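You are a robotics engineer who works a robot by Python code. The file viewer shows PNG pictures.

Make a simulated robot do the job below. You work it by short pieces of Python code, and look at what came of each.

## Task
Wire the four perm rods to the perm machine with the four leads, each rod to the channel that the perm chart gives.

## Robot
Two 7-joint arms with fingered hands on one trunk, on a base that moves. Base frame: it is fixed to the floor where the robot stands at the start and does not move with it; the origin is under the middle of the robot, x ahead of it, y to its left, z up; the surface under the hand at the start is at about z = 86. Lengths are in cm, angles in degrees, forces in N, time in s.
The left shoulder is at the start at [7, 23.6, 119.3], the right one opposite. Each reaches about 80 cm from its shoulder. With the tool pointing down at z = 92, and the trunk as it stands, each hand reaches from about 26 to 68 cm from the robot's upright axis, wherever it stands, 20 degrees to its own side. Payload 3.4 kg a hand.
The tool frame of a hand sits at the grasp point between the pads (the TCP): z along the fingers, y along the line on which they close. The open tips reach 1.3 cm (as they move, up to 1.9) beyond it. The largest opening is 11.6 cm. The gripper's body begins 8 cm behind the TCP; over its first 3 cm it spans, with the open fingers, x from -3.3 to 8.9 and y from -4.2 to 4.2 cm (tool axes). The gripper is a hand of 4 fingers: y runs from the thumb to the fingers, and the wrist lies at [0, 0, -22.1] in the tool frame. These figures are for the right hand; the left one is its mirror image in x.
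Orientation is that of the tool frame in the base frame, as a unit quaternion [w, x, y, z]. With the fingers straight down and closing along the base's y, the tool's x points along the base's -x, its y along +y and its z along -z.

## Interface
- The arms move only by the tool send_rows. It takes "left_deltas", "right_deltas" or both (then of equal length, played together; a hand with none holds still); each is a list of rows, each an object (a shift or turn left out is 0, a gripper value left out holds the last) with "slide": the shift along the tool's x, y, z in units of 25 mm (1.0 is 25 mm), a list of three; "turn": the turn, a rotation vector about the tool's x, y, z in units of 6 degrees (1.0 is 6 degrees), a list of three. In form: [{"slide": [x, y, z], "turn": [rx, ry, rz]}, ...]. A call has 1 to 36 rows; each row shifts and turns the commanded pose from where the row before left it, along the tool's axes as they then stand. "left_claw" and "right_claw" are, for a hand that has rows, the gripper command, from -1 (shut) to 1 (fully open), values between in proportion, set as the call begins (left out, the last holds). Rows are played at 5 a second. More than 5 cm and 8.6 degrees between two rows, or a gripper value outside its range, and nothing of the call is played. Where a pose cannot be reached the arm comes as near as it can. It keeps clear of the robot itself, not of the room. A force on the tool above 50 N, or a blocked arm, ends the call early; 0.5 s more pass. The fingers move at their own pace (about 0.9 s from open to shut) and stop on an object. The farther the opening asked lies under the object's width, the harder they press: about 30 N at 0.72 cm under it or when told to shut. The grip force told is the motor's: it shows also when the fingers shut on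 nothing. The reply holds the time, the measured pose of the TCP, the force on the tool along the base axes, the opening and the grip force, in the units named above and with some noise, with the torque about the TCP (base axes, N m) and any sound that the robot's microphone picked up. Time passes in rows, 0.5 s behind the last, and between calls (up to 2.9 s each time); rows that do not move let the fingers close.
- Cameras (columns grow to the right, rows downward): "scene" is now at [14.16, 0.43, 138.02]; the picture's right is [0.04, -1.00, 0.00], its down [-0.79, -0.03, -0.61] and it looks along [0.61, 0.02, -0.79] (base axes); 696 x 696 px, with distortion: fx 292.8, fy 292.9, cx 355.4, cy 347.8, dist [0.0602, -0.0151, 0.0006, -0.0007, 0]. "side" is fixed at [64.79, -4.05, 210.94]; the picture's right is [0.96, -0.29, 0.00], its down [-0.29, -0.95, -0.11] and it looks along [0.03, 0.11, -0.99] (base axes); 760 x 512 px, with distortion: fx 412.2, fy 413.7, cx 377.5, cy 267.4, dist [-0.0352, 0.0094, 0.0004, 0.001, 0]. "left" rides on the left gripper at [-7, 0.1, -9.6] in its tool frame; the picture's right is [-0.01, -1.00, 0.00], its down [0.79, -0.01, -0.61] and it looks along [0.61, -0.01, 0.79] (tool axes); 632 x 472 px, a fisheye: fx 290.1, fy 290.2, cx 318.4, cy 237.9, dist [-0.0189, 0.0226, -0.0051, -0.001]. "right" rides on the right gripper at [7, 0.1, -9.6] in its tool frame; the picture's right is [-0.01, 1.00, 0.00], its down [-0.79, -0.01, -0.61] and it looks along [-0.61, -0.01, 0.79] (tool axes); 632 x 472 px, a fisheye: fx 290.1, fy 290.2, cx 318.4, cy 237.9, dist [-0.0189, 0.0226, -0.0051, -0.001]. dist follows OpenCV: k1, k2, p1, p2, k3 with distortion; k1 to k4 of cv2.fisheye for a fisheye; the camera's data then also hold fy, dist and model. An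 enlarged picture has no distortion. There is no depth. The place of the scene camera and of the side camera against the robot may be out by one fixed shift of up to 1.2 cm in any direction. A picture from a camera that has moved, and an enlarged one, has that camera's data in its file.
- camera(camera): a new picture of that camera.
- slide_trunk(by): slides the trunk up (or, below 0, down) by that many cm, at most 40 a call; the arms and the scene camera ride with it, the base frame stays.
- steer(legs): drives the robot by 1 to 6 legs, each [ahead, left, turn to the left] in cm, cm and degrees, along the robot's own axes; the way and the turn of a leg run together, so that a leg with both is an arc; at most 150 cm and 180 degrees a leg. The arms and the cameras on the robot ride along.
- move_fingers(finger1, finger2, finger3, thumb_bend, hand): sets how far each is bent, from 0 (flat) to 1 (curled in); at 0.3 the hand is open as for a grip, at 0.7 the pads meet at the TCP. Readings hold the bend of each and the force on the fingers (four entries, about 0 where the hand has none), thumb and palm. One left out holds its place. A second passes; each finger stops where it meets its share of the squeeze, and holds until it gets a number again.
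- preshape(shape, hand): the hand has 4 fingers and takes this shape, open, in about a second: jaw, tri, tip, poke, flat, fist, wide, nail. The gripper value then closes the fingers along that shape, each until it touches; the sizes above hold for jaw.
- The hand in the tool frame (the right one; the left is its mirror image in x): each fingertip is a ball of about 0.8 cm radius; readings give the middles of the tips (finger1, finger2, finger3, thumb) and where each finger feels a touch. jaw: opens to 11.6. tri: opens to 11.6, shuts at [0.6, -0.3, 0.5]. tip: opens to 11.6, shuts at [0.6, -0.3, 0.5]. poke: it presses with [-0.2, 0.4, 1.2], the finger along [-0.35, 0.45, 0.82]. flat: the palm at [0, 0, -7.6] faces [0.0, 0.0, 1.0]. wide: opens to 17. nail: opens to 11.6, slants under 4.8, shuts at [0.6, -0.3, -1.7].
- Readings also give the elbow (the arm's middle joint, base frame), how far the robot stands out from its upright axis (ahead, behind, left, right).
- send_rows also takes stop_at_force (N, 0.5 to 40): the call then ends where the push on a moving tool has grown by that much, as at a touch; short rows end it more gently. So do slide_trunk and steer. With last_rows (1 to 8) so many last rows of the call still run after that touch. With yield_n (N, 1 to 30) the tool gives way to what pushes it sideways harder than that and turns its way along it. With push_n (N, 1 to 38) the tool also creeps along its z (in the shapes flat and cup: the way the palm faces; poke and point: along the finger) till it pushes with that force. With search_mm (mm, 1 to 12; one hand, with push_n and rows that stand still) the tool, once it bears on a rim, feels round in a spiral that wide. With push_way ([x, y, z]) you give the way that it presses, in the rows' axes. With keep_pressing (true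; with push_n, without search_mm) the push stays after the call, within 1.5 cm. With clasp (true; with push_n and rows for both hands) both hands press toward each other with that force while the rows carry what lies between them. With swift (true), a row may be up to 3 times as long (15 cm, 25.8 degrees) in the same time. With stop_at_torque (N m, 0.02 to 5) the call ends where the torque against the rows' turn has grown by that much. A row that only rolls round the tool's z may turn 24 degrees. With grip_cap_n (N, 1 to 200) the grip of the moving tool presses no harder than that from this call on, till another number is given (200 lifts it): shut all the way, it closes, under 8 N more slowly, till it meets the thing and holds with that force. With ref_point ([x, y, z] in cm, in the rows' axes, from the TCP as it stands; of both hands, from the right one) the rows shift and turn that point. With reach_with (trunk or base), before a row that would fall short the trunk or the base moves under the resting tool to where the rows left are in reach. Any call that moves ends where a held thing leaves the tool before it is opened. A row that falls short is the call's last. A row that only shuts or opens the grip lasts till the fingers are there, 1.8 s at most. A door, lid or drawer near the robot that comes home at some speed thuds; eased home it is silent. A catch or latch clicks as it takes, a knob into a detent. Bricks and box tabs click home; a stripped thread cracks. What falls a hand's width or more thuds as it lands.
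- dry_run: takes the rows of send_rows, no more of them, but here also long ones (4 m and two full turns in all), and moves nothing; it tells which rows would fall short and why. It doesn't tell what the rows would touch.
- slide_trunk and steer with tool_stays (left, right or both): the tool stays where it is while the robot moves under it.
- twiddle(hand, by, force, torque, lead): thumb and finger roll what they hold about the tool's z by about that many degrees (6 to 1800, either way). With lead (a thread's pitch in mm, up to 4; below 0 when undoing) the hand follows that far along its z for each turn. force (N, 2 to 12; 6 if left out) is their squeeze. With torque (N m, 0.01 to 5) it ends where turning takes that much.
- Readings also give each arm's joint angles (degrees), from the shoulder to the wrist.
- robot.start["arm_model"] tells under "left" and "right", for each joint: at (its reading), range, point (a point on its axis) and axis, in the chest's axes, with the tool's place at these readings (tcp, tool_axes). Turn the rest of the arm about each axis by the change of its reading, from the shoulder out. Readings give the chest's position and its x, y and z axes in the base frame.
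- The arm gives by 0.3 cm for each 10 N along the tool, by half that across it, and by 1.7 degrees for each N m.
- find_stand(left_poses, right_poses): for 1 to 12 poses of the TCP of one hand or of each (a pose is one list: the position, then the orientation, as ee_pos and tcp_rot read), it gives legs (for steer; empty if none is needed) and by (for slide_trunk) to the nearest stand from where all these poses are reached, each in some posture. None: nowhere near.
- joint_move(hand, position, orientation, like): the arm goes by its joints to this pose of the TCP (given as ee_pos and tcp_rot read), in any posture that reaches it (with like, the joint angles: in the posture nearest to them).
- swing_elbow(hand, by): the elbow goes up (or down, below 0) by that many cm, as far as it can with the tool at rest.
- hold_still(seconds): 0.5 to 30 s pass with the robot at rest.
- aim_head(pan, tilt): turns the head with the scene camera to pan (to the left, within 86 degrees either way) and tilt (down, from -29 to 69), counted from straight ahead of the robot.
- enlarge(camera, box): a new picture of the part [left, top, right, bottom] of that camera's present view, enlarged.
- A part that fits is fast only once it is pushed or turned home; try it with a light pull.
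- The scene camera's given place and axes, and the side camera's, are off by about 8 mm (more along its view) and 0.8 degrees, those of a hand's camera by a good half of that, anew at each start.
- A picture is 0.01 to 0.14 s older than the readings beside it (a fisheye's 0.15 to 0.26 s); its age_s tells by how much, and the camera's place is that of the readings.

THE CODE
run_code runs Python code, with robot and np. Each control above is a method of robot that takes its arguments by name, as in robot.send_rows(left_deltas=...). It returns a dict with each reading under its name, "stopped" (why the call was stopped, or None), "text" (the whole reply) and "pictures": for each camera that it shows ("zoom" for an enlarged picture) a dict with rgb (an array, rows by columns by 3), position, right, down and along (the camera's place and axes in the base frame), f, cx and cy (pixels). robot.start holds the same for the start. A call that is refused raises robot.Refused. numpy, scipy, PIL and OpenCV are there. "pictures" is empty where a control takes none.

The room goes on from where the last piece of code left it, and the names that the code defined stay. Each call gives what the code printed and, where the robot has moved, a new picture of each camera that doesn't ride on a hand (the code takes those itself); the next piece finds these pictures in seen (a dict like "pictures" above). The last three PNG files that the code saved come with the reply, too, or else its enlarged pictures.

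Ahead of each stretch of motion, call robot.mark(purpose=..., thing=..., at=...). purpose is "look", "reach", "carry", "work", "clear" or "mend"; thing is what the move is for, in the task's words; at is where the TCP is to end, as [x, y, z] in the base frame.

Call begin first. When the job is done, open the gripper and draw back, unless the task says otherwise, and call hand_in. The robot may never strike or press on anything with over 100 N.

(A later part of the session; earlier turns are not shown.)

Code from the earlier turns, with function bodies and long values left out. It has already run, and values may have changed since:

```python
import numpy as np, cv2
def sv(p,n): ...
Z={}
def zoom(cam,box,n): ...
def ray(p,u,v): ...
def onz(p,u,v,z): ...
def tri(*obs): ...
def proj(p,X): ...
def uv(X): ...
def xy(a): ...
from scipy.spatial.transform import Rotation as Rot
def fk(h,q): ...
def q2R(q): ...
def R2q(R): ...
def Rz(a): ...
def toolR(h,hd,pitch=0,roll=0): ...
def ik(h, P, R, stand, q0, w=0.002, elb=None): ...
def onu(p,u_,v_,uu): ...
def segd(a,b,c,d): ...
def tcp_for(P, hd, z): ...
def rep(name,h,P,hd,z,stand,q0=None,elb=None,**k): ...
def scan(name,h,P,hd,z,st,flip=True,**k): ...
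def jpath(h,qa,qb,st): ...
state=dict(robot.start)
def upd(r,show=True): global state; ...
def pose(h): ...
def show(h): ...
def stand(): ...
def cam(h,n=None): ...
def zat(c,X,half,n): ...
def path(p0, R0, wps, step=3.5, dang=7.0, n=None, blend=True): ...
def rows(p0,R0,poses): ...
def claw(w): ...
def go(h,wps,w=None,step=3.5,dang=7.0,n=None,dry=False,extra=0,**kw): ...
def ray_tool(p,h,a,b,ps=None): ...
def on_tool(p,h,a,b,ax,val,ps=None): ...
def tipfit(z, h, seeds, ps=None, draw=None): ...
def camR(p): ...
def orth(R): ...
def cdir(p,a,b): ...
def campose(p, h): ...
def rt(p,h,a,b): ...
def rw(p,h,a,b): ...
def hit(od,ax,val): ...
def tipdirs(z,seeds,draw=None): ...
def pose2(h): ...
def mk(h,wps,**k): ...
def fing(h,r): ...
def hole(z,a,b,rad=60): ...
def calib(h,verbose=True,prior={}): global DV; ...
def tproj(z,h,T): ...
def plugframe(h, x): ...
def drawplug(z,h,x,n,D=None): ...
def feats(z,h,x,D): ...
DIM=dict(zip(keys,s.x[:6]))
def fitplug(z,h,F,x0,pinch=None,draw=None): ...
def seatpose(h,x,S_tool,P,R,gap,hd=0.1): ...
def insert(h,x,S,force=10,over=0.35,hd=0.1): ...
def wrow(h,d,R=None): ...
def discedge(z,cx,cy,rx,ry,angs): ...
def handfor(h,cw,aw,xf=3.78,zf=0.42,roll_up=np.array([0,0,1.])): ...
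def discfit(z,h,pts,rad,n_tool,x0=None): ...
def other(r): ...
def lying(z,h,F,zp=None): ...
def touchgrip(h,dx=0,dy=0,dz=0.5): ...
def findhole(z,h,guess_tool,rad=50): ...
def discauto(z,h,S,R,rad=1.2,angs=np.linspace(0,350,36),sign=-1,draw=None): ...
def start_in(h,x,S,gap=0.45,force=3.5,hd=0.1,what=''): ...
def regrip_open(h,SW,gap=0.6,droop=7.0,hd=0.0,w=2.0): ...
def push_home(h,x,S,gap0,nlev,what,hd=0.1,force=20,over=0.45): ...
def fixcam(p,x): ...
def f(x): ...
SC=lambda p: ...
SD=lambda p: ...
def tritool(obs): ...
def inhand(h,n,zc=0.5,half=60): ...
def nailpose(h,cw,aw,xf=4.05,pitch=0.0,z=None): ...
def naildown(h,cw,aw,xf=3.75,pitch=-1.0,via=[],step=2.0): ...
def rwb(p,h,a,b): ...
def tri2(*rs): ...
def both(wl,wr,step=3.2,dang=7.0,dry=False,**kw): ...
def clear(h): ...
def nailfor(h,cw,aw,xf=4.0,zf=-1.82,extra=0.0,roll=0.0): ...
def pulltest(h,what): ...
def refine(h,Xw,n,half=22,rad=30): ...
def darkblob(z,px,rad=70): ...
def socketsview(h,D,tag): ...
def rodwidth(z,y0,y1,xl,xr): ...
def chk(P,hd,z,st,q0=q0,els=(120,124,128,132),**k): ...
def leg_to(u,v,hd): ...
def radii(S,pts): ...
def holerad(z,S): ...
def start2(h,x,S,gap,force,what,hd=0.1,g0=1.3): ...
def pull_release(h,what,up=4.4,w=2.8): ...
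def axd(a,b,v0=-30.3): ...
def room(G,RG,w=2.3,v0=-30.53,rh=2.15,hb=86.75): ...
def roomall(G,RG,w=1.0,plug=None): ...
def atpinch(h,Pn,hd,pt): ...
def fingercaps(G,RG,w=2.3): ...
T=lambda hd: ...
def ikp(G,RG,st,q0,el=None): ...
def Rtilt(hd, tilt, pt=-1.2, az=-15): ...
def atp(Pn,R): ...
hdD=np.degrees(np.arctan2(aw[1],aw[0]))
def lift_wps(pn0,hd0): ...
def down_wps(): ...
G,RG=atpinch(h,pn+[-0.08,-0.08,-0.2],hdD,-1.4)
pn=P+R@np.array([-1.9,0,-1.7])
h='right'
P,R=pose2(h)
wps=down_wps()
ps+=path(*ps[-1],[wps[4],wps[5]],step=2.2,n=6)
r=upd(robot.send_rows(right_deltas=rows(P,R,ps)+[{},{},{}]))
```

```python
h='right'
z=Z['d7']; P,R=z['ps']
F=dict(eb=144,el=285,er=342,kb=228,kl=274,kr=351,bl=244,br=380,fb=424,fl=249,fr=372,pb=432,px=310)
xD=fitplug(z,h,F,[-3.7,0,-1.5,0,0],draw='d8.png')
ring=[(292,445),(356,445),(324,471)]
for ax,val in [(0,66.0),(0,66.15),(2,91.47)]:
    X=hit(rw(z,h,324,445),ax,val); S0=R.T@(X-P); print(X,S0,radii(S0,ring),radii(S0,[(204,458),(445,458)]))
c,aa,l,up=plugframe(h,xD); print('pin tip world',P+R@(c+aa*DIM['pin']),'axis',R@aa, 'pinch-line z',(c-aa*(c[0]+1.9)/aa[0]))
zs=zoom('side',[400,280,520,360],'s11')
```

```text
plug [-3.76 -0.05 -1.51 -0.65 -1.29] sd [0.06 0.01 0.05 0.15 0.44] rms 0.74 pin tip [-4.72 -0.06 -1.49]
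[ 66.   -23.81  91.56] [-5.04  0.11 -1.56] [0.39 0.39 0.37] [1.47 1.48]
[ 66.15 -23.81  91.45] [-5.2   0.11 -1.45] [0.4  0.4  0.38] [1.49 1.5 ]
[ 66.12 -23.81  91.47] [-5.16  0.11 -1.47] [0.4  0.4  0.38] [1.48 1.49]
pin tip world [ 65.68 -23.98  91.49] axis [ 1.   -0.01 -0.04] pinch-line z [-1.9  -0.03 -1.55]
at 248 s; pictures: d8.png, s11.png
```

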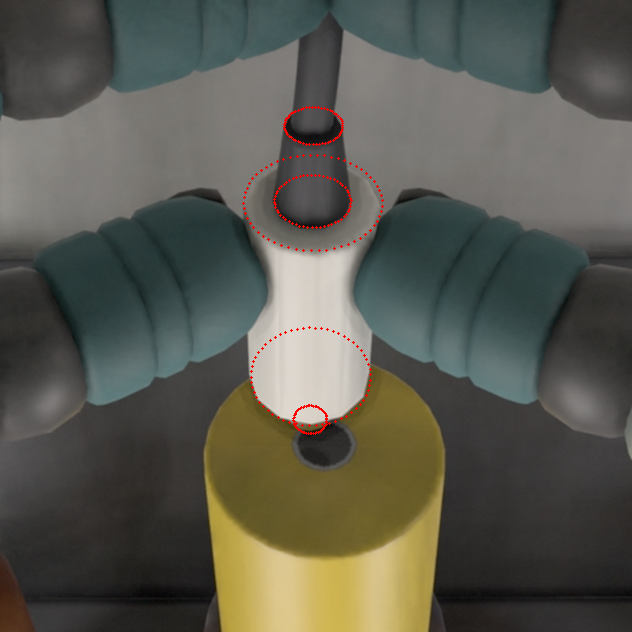

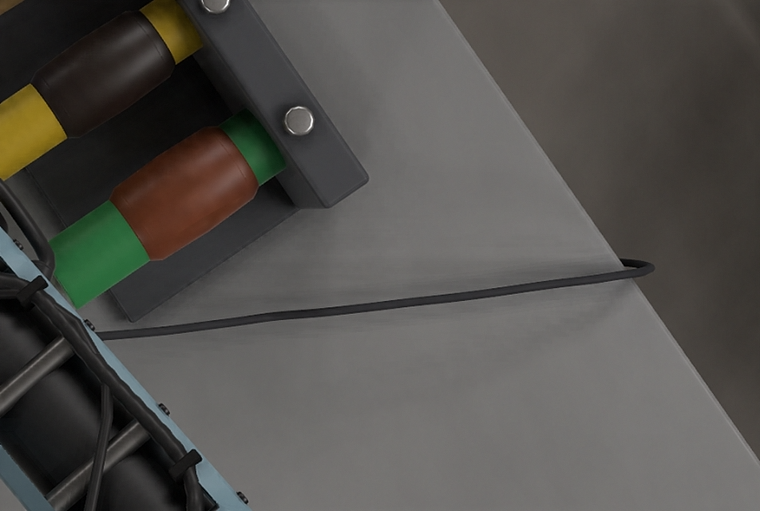

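```python
h='right'
z=Z['d7']; P,R=z['ps']; Sw=hit(rw(z,h,324,445),0,66.03); S=R.T@(Sw-P)
r=start2(h,xD,S,0.45,3.5,'lead D plug into the yellow rod',g0=1.2)
z=inhand(h,'d9',zc=-1.6,half=75)
zz=zoom('right',[295,295,347,347],'d10')
```

```text
t 249.6 stopped: stopped in row 7 (right hand): the force on the tool changed by as much as was asked; the commanded pose now lies on the row's line, as far along as the tool got
right tcp [ 61.64 -23.7   89.82] hd 0.4 pitch 1.5 z [ 0.03 -0.   -1.  ] F [-0.96  0.61  0.6 ] w 0.1 grip 7.7 q [  68.   16. -112.   88.   65.  -63.    8.] elbow [ 62. -50. 127.]
[[1.96, 0.86, -1.83], [-1.9, 1.09, -1.88], [-1.87, -1.22, -1.83], [1.86, -0.5, -1.82]] [0.0, 5.4, 5.8, 0.0, 0.0, 0.0] ['right_touch: [-, [-1.93, 0.55, -1.73], [-1.9, -0.74, -1.76], -]']
["stopped in row 7 (right hand): the force on the tool changed by as much as was asked; the commanded pose now lies on the row's line, as far along as the tool got"]
aim [ 61.85 -23.81  89.94] now [ 61.6  -23.74  89.77]
at 250 s; pictures: scene, side, d9.png, d10.png
```

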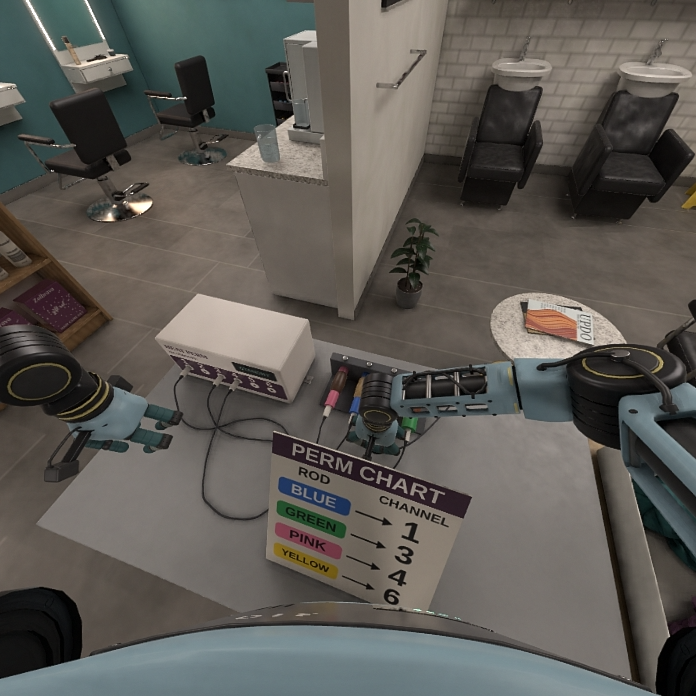

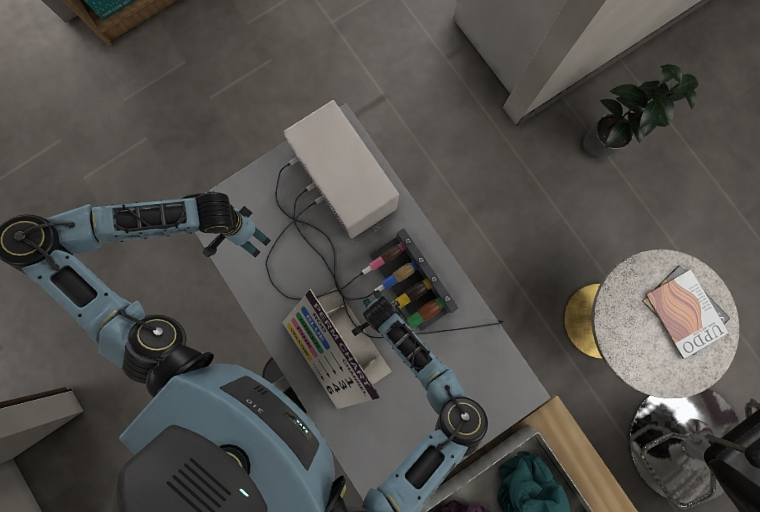

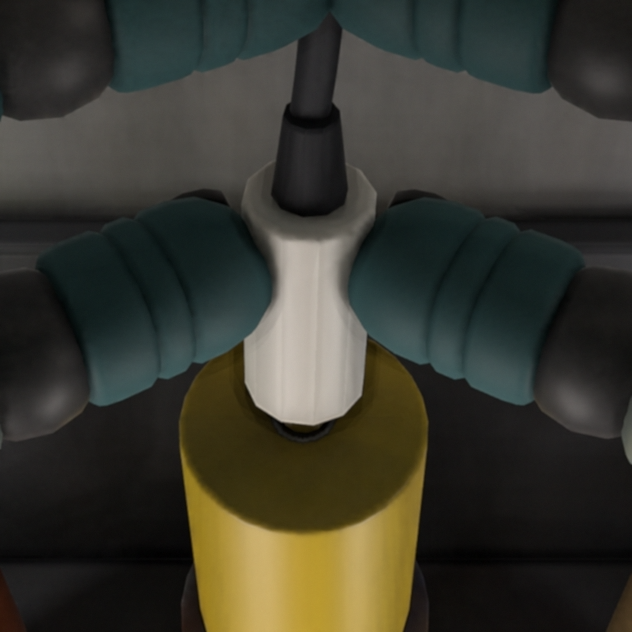

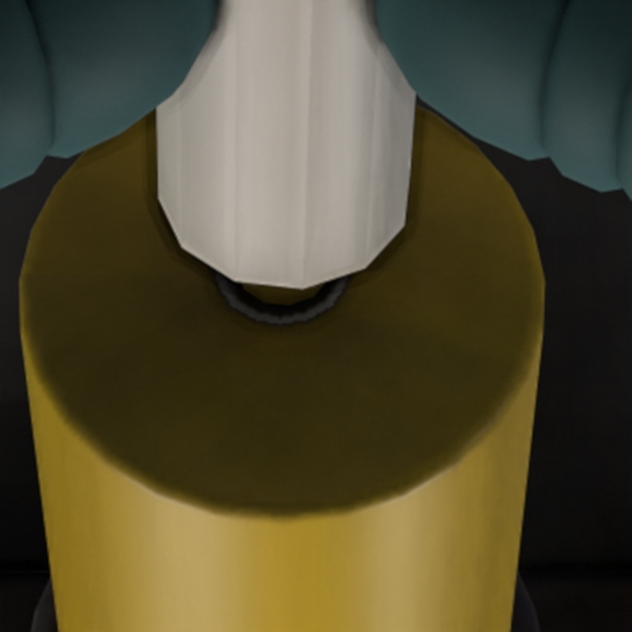

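```python
h='right'
z=Z['d9']; P,R=z['ps']
F=dict(eb=129,el=283,er=340,kb=216,kl=272,kr=348,bl=242,br=377,fb=425,fl=245,fr=366,pb=431,px=302)
x2=fitplug(z,h,F,[-3.7,0,-1.5,0,0]); c,aa,l,up=plugframe(h,x2); print('front world',P+R@c,'axis',R@aa,'pinch-line z',(c-aa*(c[0]+1.9)/aa[0]))
print(hit(rw(z,h,303,414),0,66.03))
for k,F in dict(b22=dict(eb=128,el=292,er=350,kb=215,kl=282,kr=358,bl=253,br=388,fb=422,fl=257,fr=377,pb=431,px=315)).items():
    x3=fitplug(Z[k],h,F,[-3.7,0,-1.5,0,0]); c,aa,l,up=plugframe(h,x3); print(k,(c-aa*(c[0]+1.9)/aa[0]))
```

```text
plug [-3.68 -0.12 -1.56 -1.45  1.02] sd [0.06 0.01 0.05 0.15 0.47] rms 0.98 pin tip [-4.65 -0.14 -1.57]
front world [ 65.25 -23.83  91.42] axis [ 1.   -0.02  0.04] pinch-line z [-1.9  -0.07 -1.52]
[ 66.03 -23.85  91.42]
plug [-3.72  0.02 -1.51 -0.75  1.24] sd [0.06 0.01 0.05 0.15 0.48] rms 0.56 pin tip [-4.68  0.01 -1.53]
b22 [-1.9   0.04 -1.47]
at 250 s; pictures: none, as the robot has not moved
```

```python
h='right'
robot.mark(purpose='work',thing='lead D plug into the yellow rod',at=xy([62.35,-23.8,89.8]).tolist())
r=upd(robot.send_rows(right_deltas=[wrow(h,[0.17,-0.03,0])]*2,stop_at_force=4.5)); show(h); fing(h,r); other(r)
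if state['right_finger forces'][1]>3:
    r=upd(robot.send_rows(right_deltas=[wrow(h,[0.05,0,-0.04]),wrow(h,[0.05,0,-0.04])]+[wrow(h,[0.26,0,0])]*4,right_claw=-1,grip_cap_n=200,stop_at_force=20)); show(h); fing(h,r); other(r)
z=inhand(h,'d11',zc=-1.6,half=75)
```

```text
t 251.0 stopped: stopped in row 2 (right hand): the force on the tool changed by as much as was asked; the commanded pose now lies on the row's line, as far along as the tool got
right tcp [ 61.69 -23.8   89.88] hd 0.4 pitch 1.5 z [ 0.03 -0.   -1.  ] F [-3.42  0.1   0.8 ] w 0.1 grip 7.9 q [  68.   16. -112.   88.   66.  -63.    7.] elbow [ 62. -50. 127.]
[[1.96, 0.86, -1.83], [-1.9, 1.09, -1.88], [-1.87, -1.22, -1.83], [1.86, -0.5, -1.82]] [0.0, 5.3, 5.7, 0.0, 0.0, 0.1] ['right_touch: [-, [-1.92, 0.64, -1.78], [-1.93, -0.69, -1.68], -]']
["stopped in row 2 (right hand): the force on the tool changed by as much as was asked; the commanded pose now lies on the row's line, as far along as the tool got"]
t 252.7 stopped: None
right tcp [ 62.09 -23.48  89.89] hd 0.5 pitch 1.8 z [ 0.03  0.   -1.  ] F [-19.4   -2.23   1.7 ] w 0.01 grip 30.0 q [  68.   16. -112.   86.   66.  -63.    6.] elbow [ 62. -50. 127.]
[[1.89, 0.67, -1.83], [-1.93, 0.84, -2.07], [-1.88, -1.0, -1.86], [1.92, -0.42, -1.99]] [0.0, 22.3, 25.4, 0.0, 0.1, 0.1] ['right_touch: [-, [-1.8, 0.53, -1.34], [-1.85, -0.72, -1.41], -]']
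[]
at 253 s; pictures: scene, side, d11.png
```

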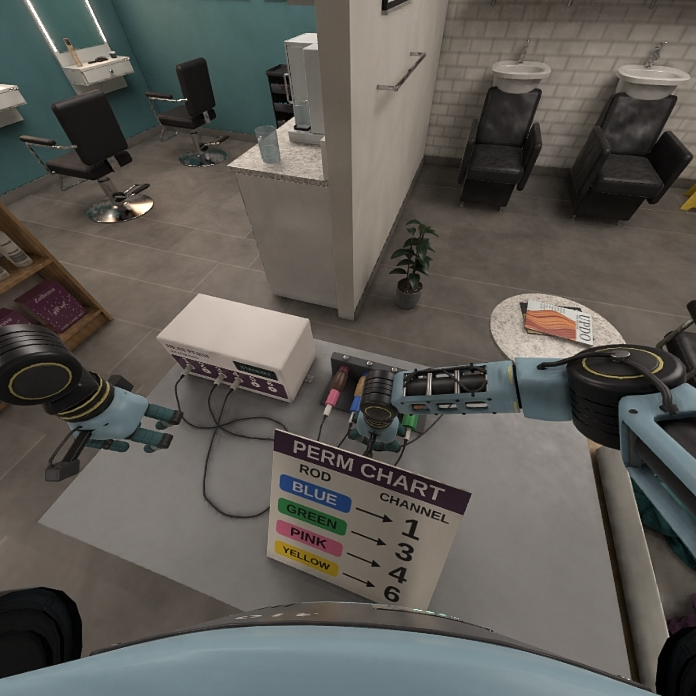

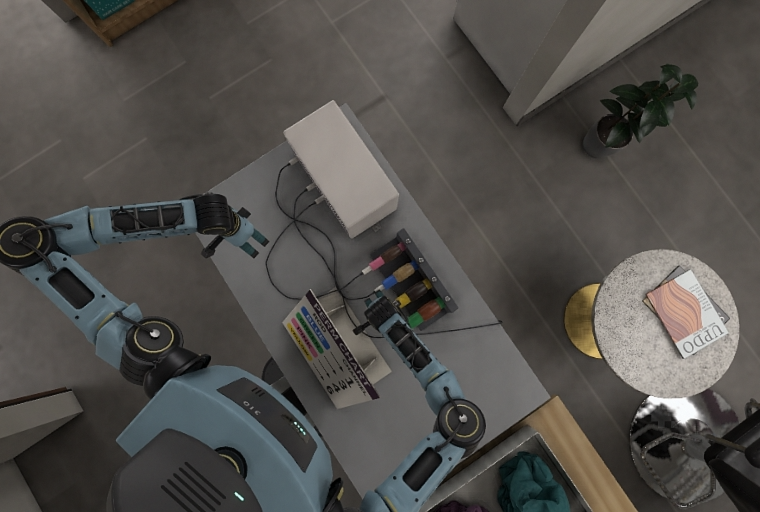

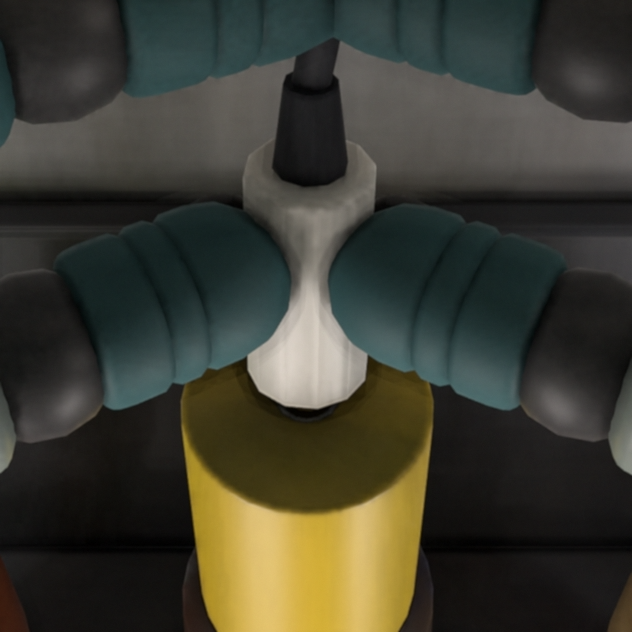

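```python
h='right'
z=Z['d11']; P,R=z['ps']
F=dict(eb=95,el=283,er=339,kb=186,kl=272,kr=348,bl=243,br=376,fb=408,fl=247,fr=368)
x2=fitplug(z,h,F,[-3.6,0,-1.4,0,8],draw='d12.png'); c,aa,l,up=plugframe(h,x2); print('front world',P+R@c,'axis',R@aa,'pinch-line z',(c-aa*(c[0]+1.9)/aa[0]),'pin tip',P+R@(c+aa*0.96))
pts=[(181,410),(433,410),(200,465),(250,503),(308,514),(365,502),(415,463)]
S_,er=discfit(z,h,pts,1.47,R.T@np.array([1.,0,0]),x0=np.array([-4.0,0,-1.6])); print('socket',S_,er,P+R@S_,P)
zz=zoom('right',[295,285,347,337],'d13')
```

```text
plug [-3.62 -0.09 -1.46 -0.85  6.43] sd [0.07 0.01 0.05 0.19 0.83] rms 0.48 pin tip [-4.58 -0.1  -1.57]
front world [ 65.7  -23.68  91.4 ] axis [ 0.99 -0.01  0.14] pinch-line z [-1.9  -0.06 -1.27] pin tip [ 66.65 -23.68  91.53]
socket [-4.09 -0.1  -1.61] 0.002 [ 66.16 -23.68  91.56] [ 62.12 -23.62  89.83]
at 253 s; pictures: d12.png, d13.png
```

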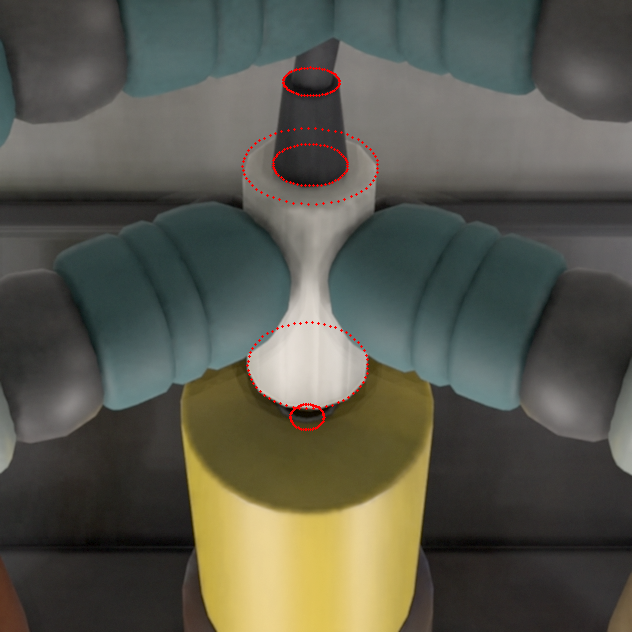

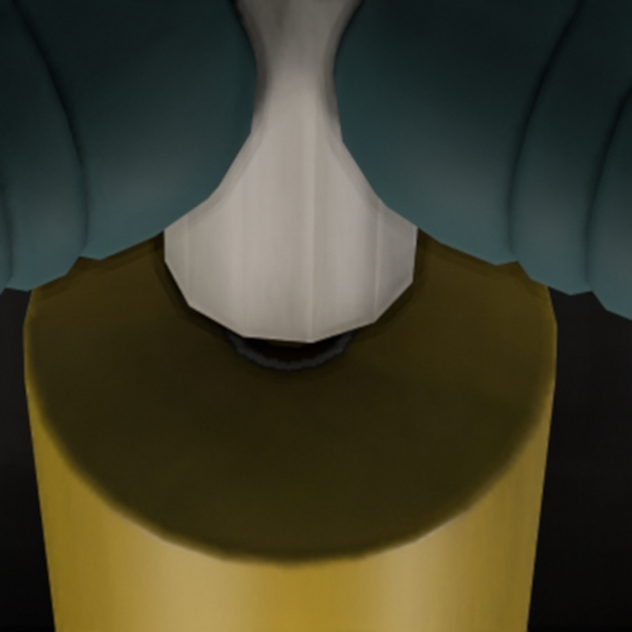

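```python
h='right'
P,R=pose2(h); ref=np.array([-4.1,-0.1,-1.55]); Sx=P+R@ref
def about(R,dp,du,dz=0):
    Rn=Rot.from_rotvec(np.array([0,1.,0])*np.radians(-dp)).as_matrix()@R
    return Sx+np.array([du,0,dz])-Rn@ref,Rn
ps=[about(R,-2.6,-0.25,0.02),about(R,-5.2,-0.5,0.04),about(R,-7.5,-0.5,0.05),about(R,-7.5,-0.4,0.05),about(R,-7.5,-0.17,0.05),about(R,-7.5,0.06,0.05),about(R,-7.5,0.28,0.05)]
print((ps[-1][1]@aa).round(3),ps[-1][0])
r=upd(robot.send_rows(right_deltas=rows(P,R,ps))); show(h); fing(h,r); other(r)
z=inhand(h,'d14',zc=-1.6,half=75)
```

```text
[ 1.   -0.01  0.01] [ 62.22 -23.62  90.42]
t 254.5 stopped: None
right tcp [ 62.28 -23.7   90.59] hd 0.5 pitch -5.8 z [-0.1   0.   -0.99] F [-15.86  -1.95   1.5 ] w 0.01 grip 29.8 q [  67.   16. -108.   81.   76.  -64.   -4.] elbow [ 62. -51. 126.]
[[1.89, 0.67, -1.83], [-1.93, 0.84, -2.07], [-1.89, -1.16, -1.89], [1.92, -0.42, -1.99]] [0.0, 21.3, 25.3, 0.1, 0.0, 0.0] ['right_touch: [-, [-1.89, 0.42, -1.41], [-1.82, -0.66, -1.37], -]']
['heard: snap']
at 255 s; pictures: scene, side, d14.png
```

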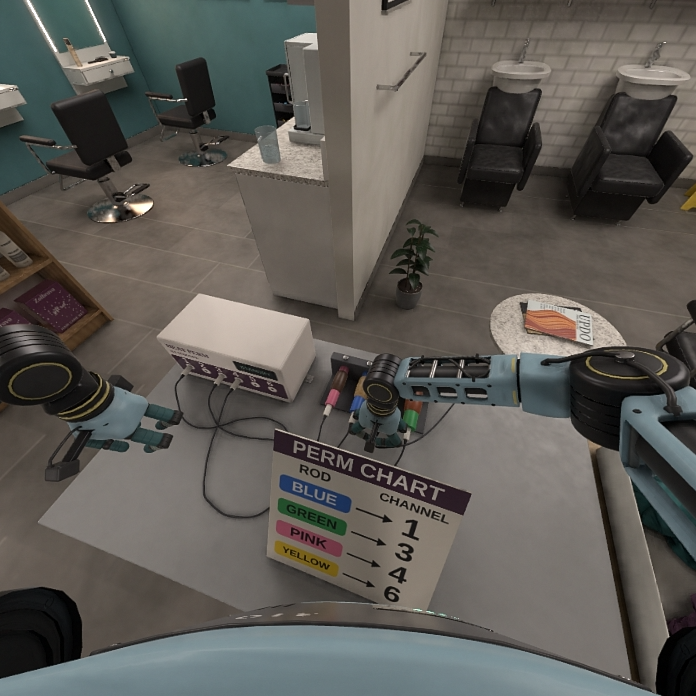

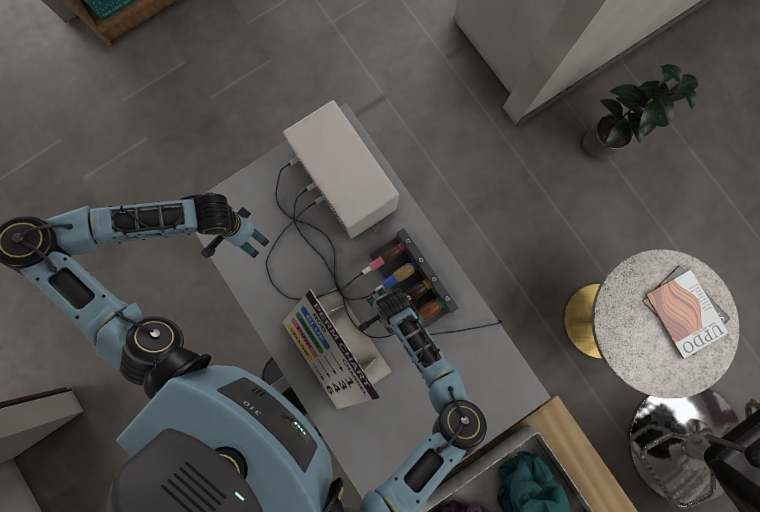

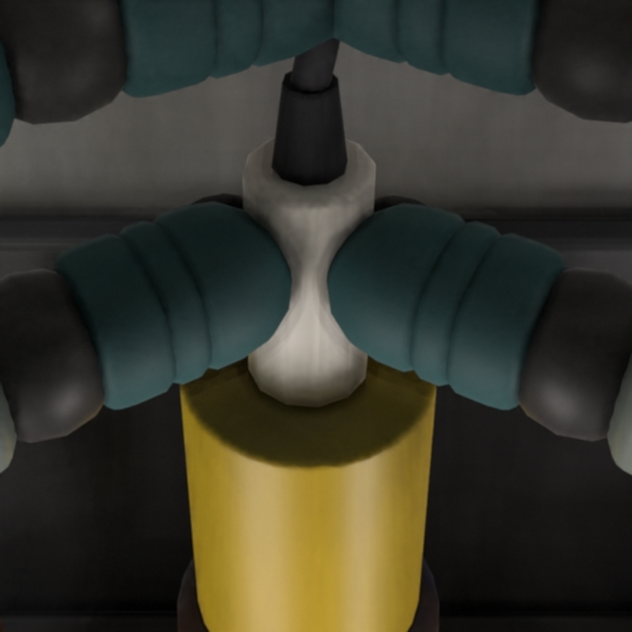

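```python
ok=pull_release('right','lead D plug in the yellow rod',w=2.8,up=4.2)
p=cam('right','d15'); p['ps']=pose2('right')
zs=zoom('side',[350,260,520,375],'s12')
zs=zoom('scene',[360,350,520,480],'s13')
```

```text
t 255.5 stopped: None
right tcp [ 62.24 -23.7   90.57] hd 0.4 pitch -5.7 z [-0.1   0.   -0.99] F [4.15 0.93 3.6 ] w 0.01 grip 29.7 q [  67.   16. -108.   83.   75.  -64.   -3.] elbow [ 62. -51. 127.]
[]
t 257.1 stopped: None
right tcp [ 62.26 -23.69  94.52] hd 0.5 pitch -6.0 z [-0.1  -0.   -0.99] F [-0.07  0.12  0.4 ] w 2.89 grip 0.0 q [  71.   19. -106.   89.   78.  -68.   -1.] elbow [ 63. -52. 129.]
[]
at 257 s; pictures: scene, side, d15.png, s12.png, s13.png
```

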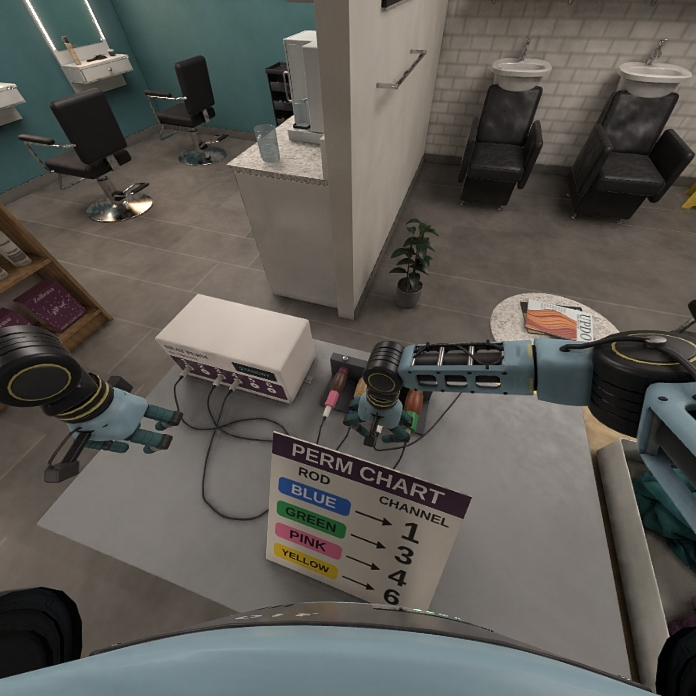

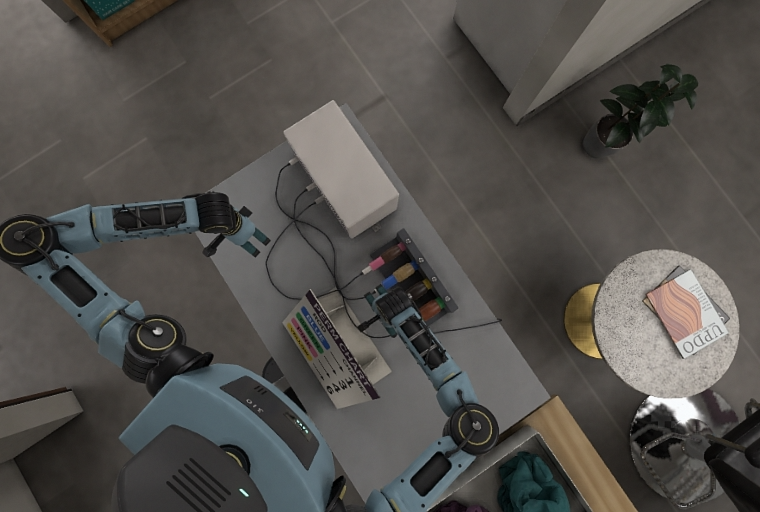

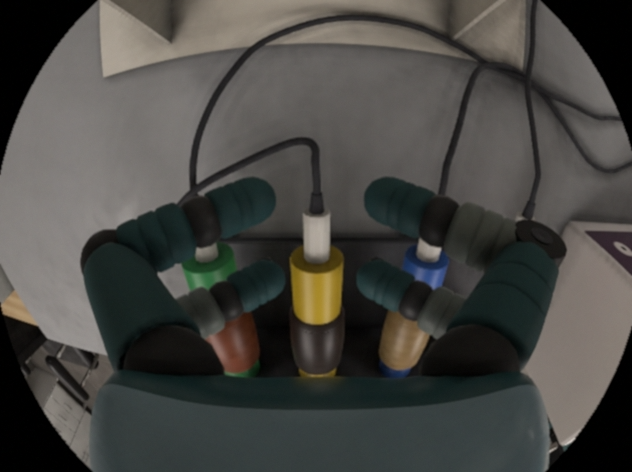

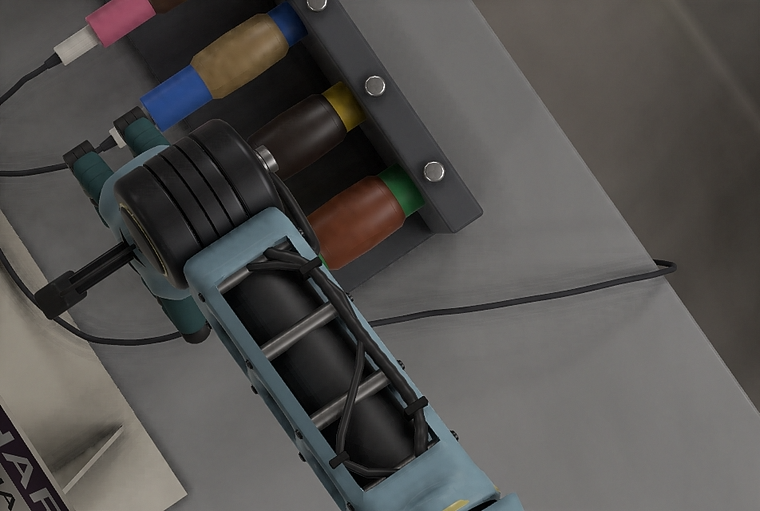

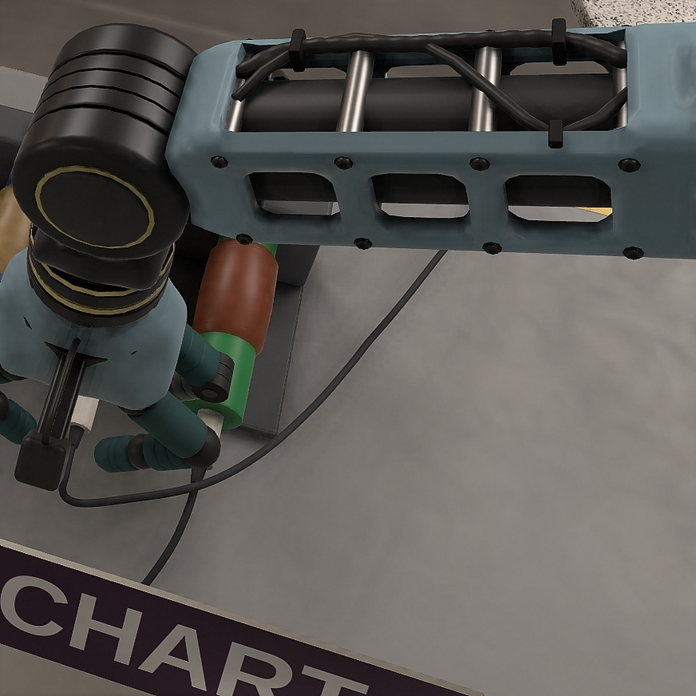

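```python
zS=SD(Z['s12']); zC=SC(Z['s13']); zS2=SD(Z['s11'])
side_pts=[(376,323),(420,316),(470,310),(520,299),(570,288),(620,279),(660,273),(676,266)]
sc_pts=np.array([(63,487),(72,502),(110,500),(160,494),(200,484),(240,465),(280,438),(315,404),(350,366),(385,325),(415,286),(445,251)],float)
from scipy.interpolate import interp1d
fC=interp1d(np.arange(len(sc_pts)),sc_pts,axis=0,fill_value='extrapolate')
def match(zS,a,b,tmax=14):
    best=None
    for t in np.linspace(3,tmax,400):
        X,e=tri((zS,a,b),(zC,*fC(t)))
        if best is None or e[0]<best[0]: best=(e[0],t,uv(X))
    return best
for a,b in side_pts:
    e,t,X=match(zS,a,b); print((a,b),round(t,1),e,X)
for a,b in [(100,335),(160,331),(220,322)]:
    e,t,X=match(zS2,a,b); print('prev',(a,b),round(t,1),e,X)
print(uv(onz(zS,660,273,86.25)),uv(onz(zS,676,266,85.5)))
p=Z['d15']
for a,b,zz in [(316,170,91.3),(310,143,91.0),(260,156,91.3),(200,187,91.8)]: print(hit(rw(p,'right',a,b),2,zz))
zs=zoom('scene',[60,380,190,490],'s14')
```

```text
(376, 323) 7.8 0.0 [ 70.88 -36.35  90.55]
(420, 316) 8.6 0.0 [ 73.6  -37.64  89.74]
(470, 310) 9.6 0.0 [ 76.44 -39.03  90.42]
(520, 299) 10.5 0.0 [ 79.79 -40.46  88.87]
(570, 288) 11.2 0.01 [ 83.32 -41.99  86.8 ]
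(620, 279) 12.1 0.0 [ 86.66 -43.52  85.8 ]
(660, 273) 12.8 0.0 [ 89.26 -44.76  85.28]
(676, 266) 12.8 0.01 [ 90.97 -45.35  83.07]
prev (100, 335) 5.8 0.01 [ 66.56 -33.53  88.84]
prev (160, 331) 6.7 0.01 [ 69.03 -34.98  88.09]
prev (220, 322) 7.4 0.0 [ 71.69 -36.3   86.92]
[ 89.04 -44.59  86.25] [ 90.38 -44.93  85.5 ]
[ 61.24 -23.9   91.3 ]
[ 59.93 -24.2   91.  ]
[ 60.47 -26.64  91.3 ]
[ 61.81 -29.86  91.8 ]
at 257 s; pictures: s14.png
```

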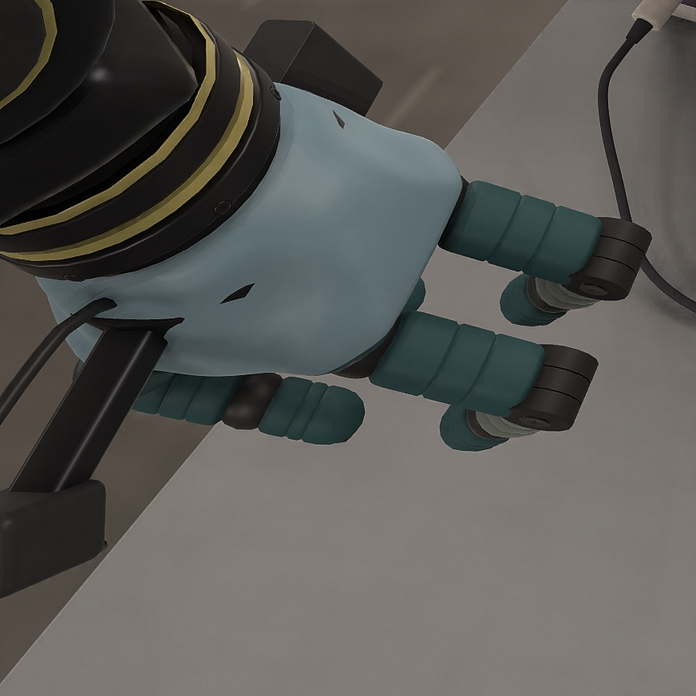

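```python
h='right'
robot.mark(purpose='mend',thing='lead D cord (bring its hanging end back onto the table)',at=xy([74.2,-40.8,87.6]).tolist())
r=upd(robot.preshape(shape='jaw',hand=h))
r=go(h,[(np.array([63.5,-28,97.3]),toolR(h,-6,pitch=-3)),(np.array([68,-38,97.0]),toolR(h,-18)),(np.array([74.0,-41.3,94.0]),toolR(h,-24))],w=6.0,step=3.0,extra=3)
fing(h,r); print(pose2(h)[0])
p=cam(h,'e0'); p['ps']=pose2(h)
zs=zoom('side',[350,260,520,375],'s15')
zs=zoom('scene',[360,350,520,480],'s16')
```

```text
t 258.0 stopped: None
t 260.7 stopped: None
right tcp [ 73.97 -41.24  93.98] hd -23.8 pitch -0.1 z [-0.  0. -1.] F [1.34 0.63 0.  ] w 5.94 grip 0.0 q [  74.   46. -108.   92.   77.  -61.   -0.] elbow [ 61. -64. 131.]
["right joints allow a turn about the tool's z of: [170.0, -170.0]"]
[[1.84, 3.71, 0.48], [-1.93, 3.8, 0.53], [-1.82, -3.75, 0.5], [1.87, -3.82, 0.37]] [0.0, 0.1, 0.1, 0.0, 0.0, 0.1] []
[ 73.96 -41.23  93.92]
at 261 s; pictures: scene, side, e0.png, s15.png, s16.png
```

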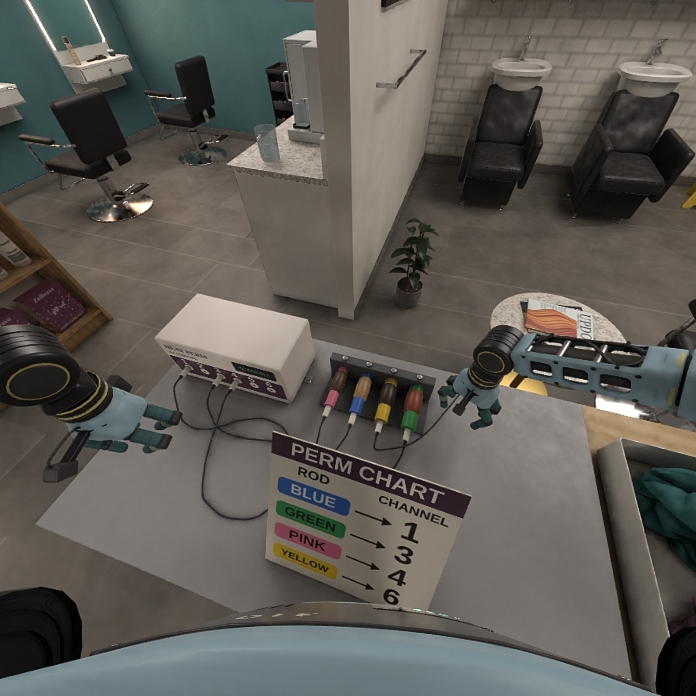

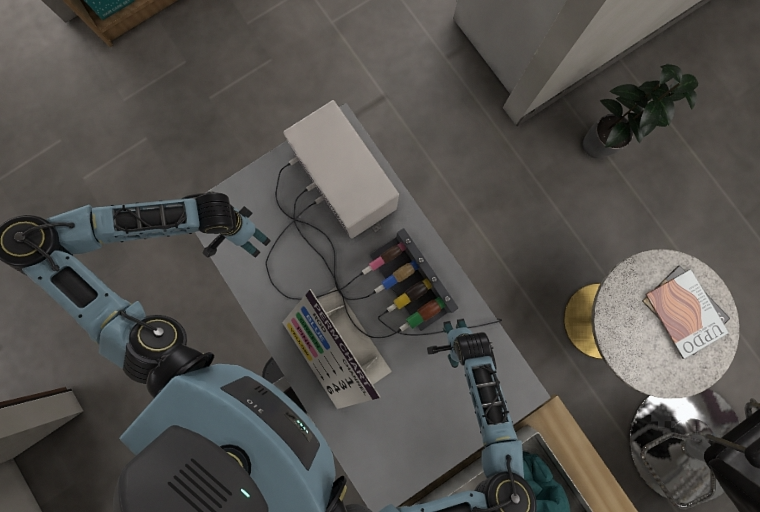

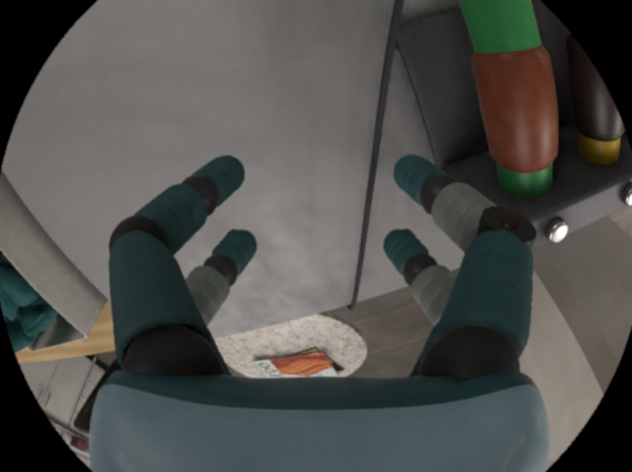

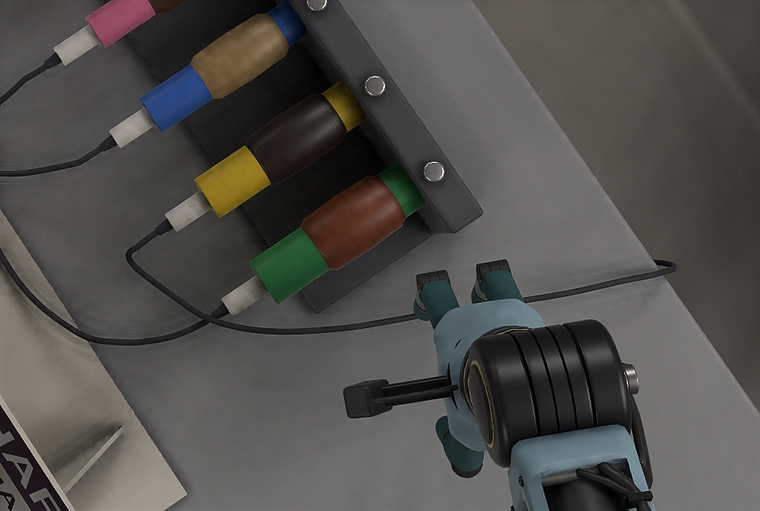

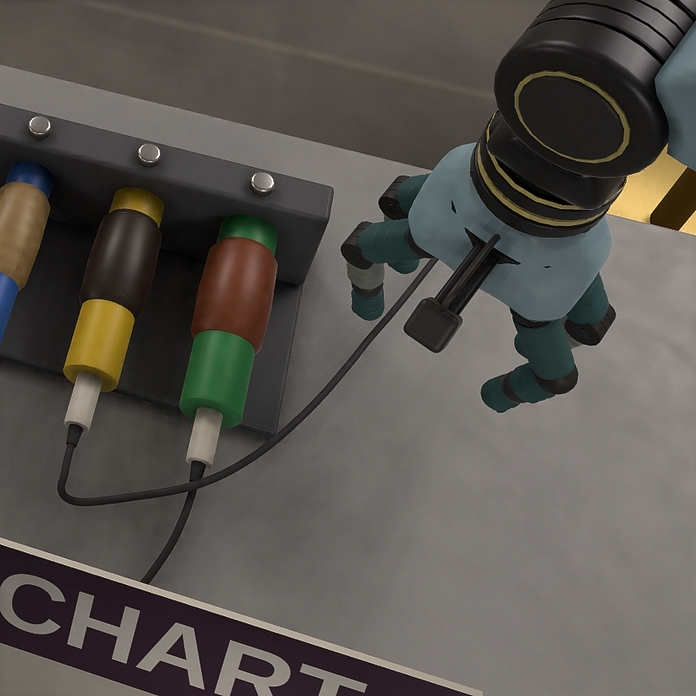

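```python
h='right'; p=Z['e0']; zS=SD(Z['s12']); zS5=SD(Z['s15'])
# automatic cord centre line in hand picture
g=p['rgb'].astype(float).mean(2); hp=[]
for y_,x_ in [(10,397),(60,388),(100,382),(140,376),(180,371),(220,365),(260,360),(295,355)]:
    seg=g[y_,x_-7:x_+8]; w_=np.maximum(np.median(np.r_[seg[:3],seg[-3:]])-seg-8,0); hp.append(((w_*np.arange(x_-7,x_+8)).sum()/w_.sum(),y_))
sp=np.array([(250,328),(290,332),(340,329),(376,323),(420,316),(470,310),(520,299),(570,288),(620,279),(660,273)],float)
fS=interp1d(np.arange(len(sp)),sp,axis=0,fill_value='extrapolate')
for a,b in hp:
    o,d=rw(p,h,a,b); best=None
    for t in np.linspace(0,9,500):
        o2,d2=ray(zS,*fS(t)); o2=uv(o2); d2=uv(d2); n=np.cross(d,d2); e=abs((o2-o)@n)/np.linalg.norm(n)
        if best is None or e<best[0]:
            s_=np.linalg.lstsq(np.c_[d,-d2],o2-o,rcond=None)[0]; best=(e,t,o+d*s_[0])
    print(round(a,1),b,round(best[0],2),best[2])
# consistency of the two cameras on the rack
print(hit(rw(p,h,397,41),2,86.8),uv(onz(zS5,317,313,86.8)),'| edge',hit(rw(p,h,354,303),2,86.2),uv(onz(zS5,662,272,86.2)))
```

```text
396.8 10 0.01 [ 67.42 -34.65  90.36]
387.9 60 0.02 [ 69.58 -35.81  89.85]
381.7 100 0.02 [ 71.49 -36.72  89.26]
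376.6 140 0.01 [ 73.55 -37.68  88.97]
370.9 180 0.02 [ 75.72 -38.78  88.96]
365.7 220 0.0 [ 78.57 -40.01  88.45]
360.1 260 0.0 [ 82.56 -41.65  87.45]
354.6 295 0.01 [ 86.92 -43.56  86.79]
[ 69.03 -34.28  86.8 ] [ 68.29 -34.06  86.8 ] | edge [ 88.65 -44.16  86.2 ] [ 89.2  -44.62  86.2 ]
at 261 s; pictures: none, as the robot has not moved
```

```python
h='right'
P,R=pose2(h); RG=toolR(h,-24); G=np.array([75.0,-41.0,87.7])
ps=path(P,R,[(G+[0,0,4],RG),(G,RG)],step=1.3)
r=upd(robot.send_rows(right_deltas=rows(P,R,ps),stop_at_force=4)); show(h); fing(h,r); other(r)
p=cam(h,'e1')
if not r['stopped']:
    r=upd(robot.send_rows(right_deltas=[wrow(h,[-0.1,-0.25,0]),{},{},{}],right_claw=-1,grip_cap_n=8)); show(h); fing(h,r); other(r)
p=cam(h,'e2')
```

```text
t 263.9 stopped: None
right tcp [ 74.9  -40.98  87.75] hd -23.8 pitch -0.1 z [-0.  0. -1.] F [-0.12 -0.07 -0.5 ] w 5.94 grip 0.1 q [  66.   39. -108.   78.   76.  -55.   -5.] elbow [ 61. -61. 128.]
[[1.84, 3.71, 0.48], [-1.93, 3.8, 0.53], [-1.82, -3.75, 0.5], [1.87, -3.82, 0.37]] [0.0, 0.1, 0.0, 0.1, 0.1, 0.0] []
[]
t 265.3 stopped: None
right tcp [ 74.82 -41.21  87.73] hd -24.5 pitch -0.1 z [-0. -0. -1.] F [-0.31 -0.32  0.  ] w 2.4 grip 0.0 q [  66.   39. -108.   78.   76.  -55.   -4.] elbow [ 61. -62. 128.]
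[[1.86, 2.1, 0.49], [-1.91, 2.18, 0.49], [-1.86, -2.07, 0.47], [1.9, -1.83, 0.54]] [0.0, 0.1, 0.0, 0.0, 0.0, 0.0] []
[]
at 265 s; pictures: scene, side, e1.png, e2.png
```

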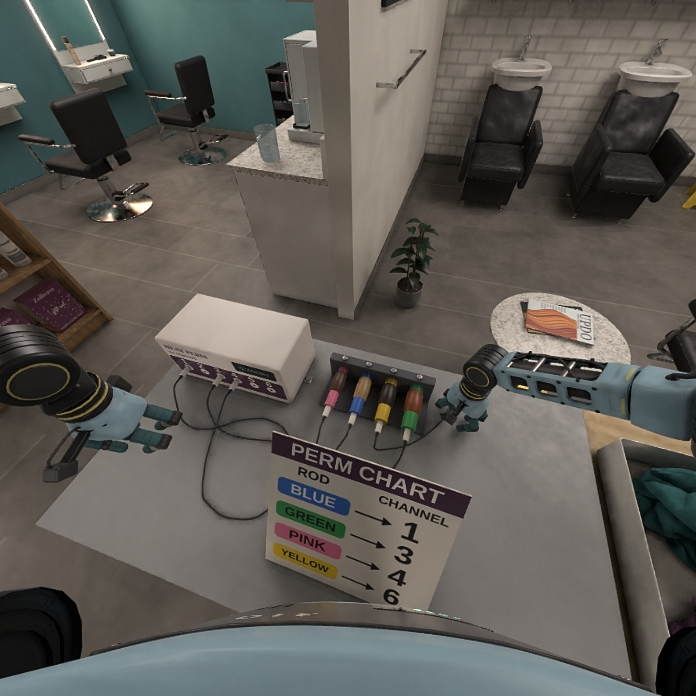

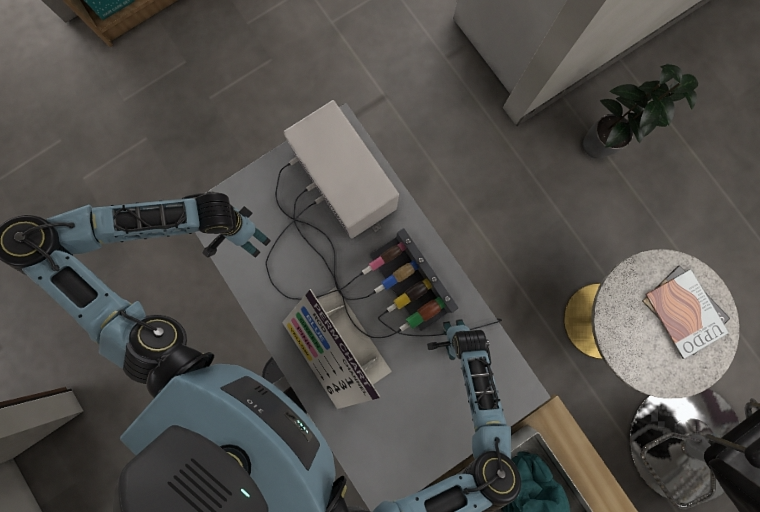

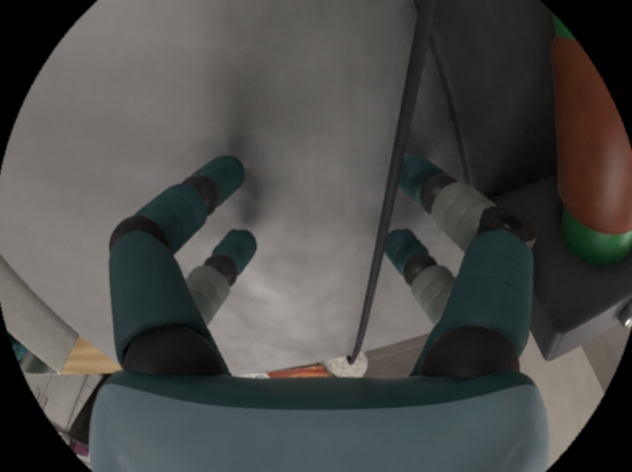

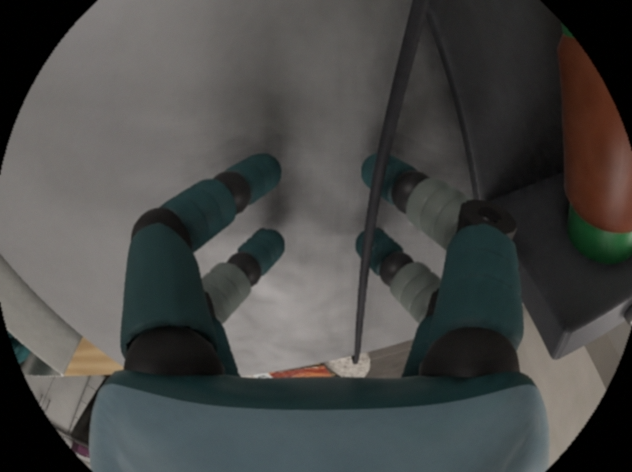

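```python
h='right'
P,R=pose2(h); T=lambda hd:toolR(h,hd)
robot.mark(purpose='mend',thing='lead D cord (bring its hanging end back onto the table)',at=xy([54,-63,90]).tolist())
ps=[(P,R)]*3+[(P+[0.4,-0.2,0],R),(P+[1.0,-0.5,0.1],R)]
ps+=path(*ps[-1],[(np.array([81,-44.5,90.5]),T(-25)),(np.array([85.5,-47.8,97]),T(-27))],step=1.6)
r=upd(robot.send_rows(right_deltas=rows(P,R,ps))); show(h); fing(h,r); other(r)
p=cam(h,'e3')
zs=zoom('scene',[360,300,560,480],'s17')
```

```text
t 271.3 stopped: None
right tcp [ 85.36 -47.74  97.1 ] hd -27.0 pitch -0.1 z [-0.  0. -1.] F [-2.33  2.28 -1.  ] w 0.0 grip 7.8 q [  75.   42. -100.   63.   89.  -66.  -26.] elbow [ 62. -63. 132.]
[[1.92, 0.8, 0.61], [-1.9, 0.6, 0.49], [-1.87, -0.47, 0.48], [1.98, -0.31, 0.49]] [0.0, 0.0, 0.1, 0.1, 0.0, 0.0] []
[]
at 272 s; pictures: scene, side, e3.png, s17.png
```

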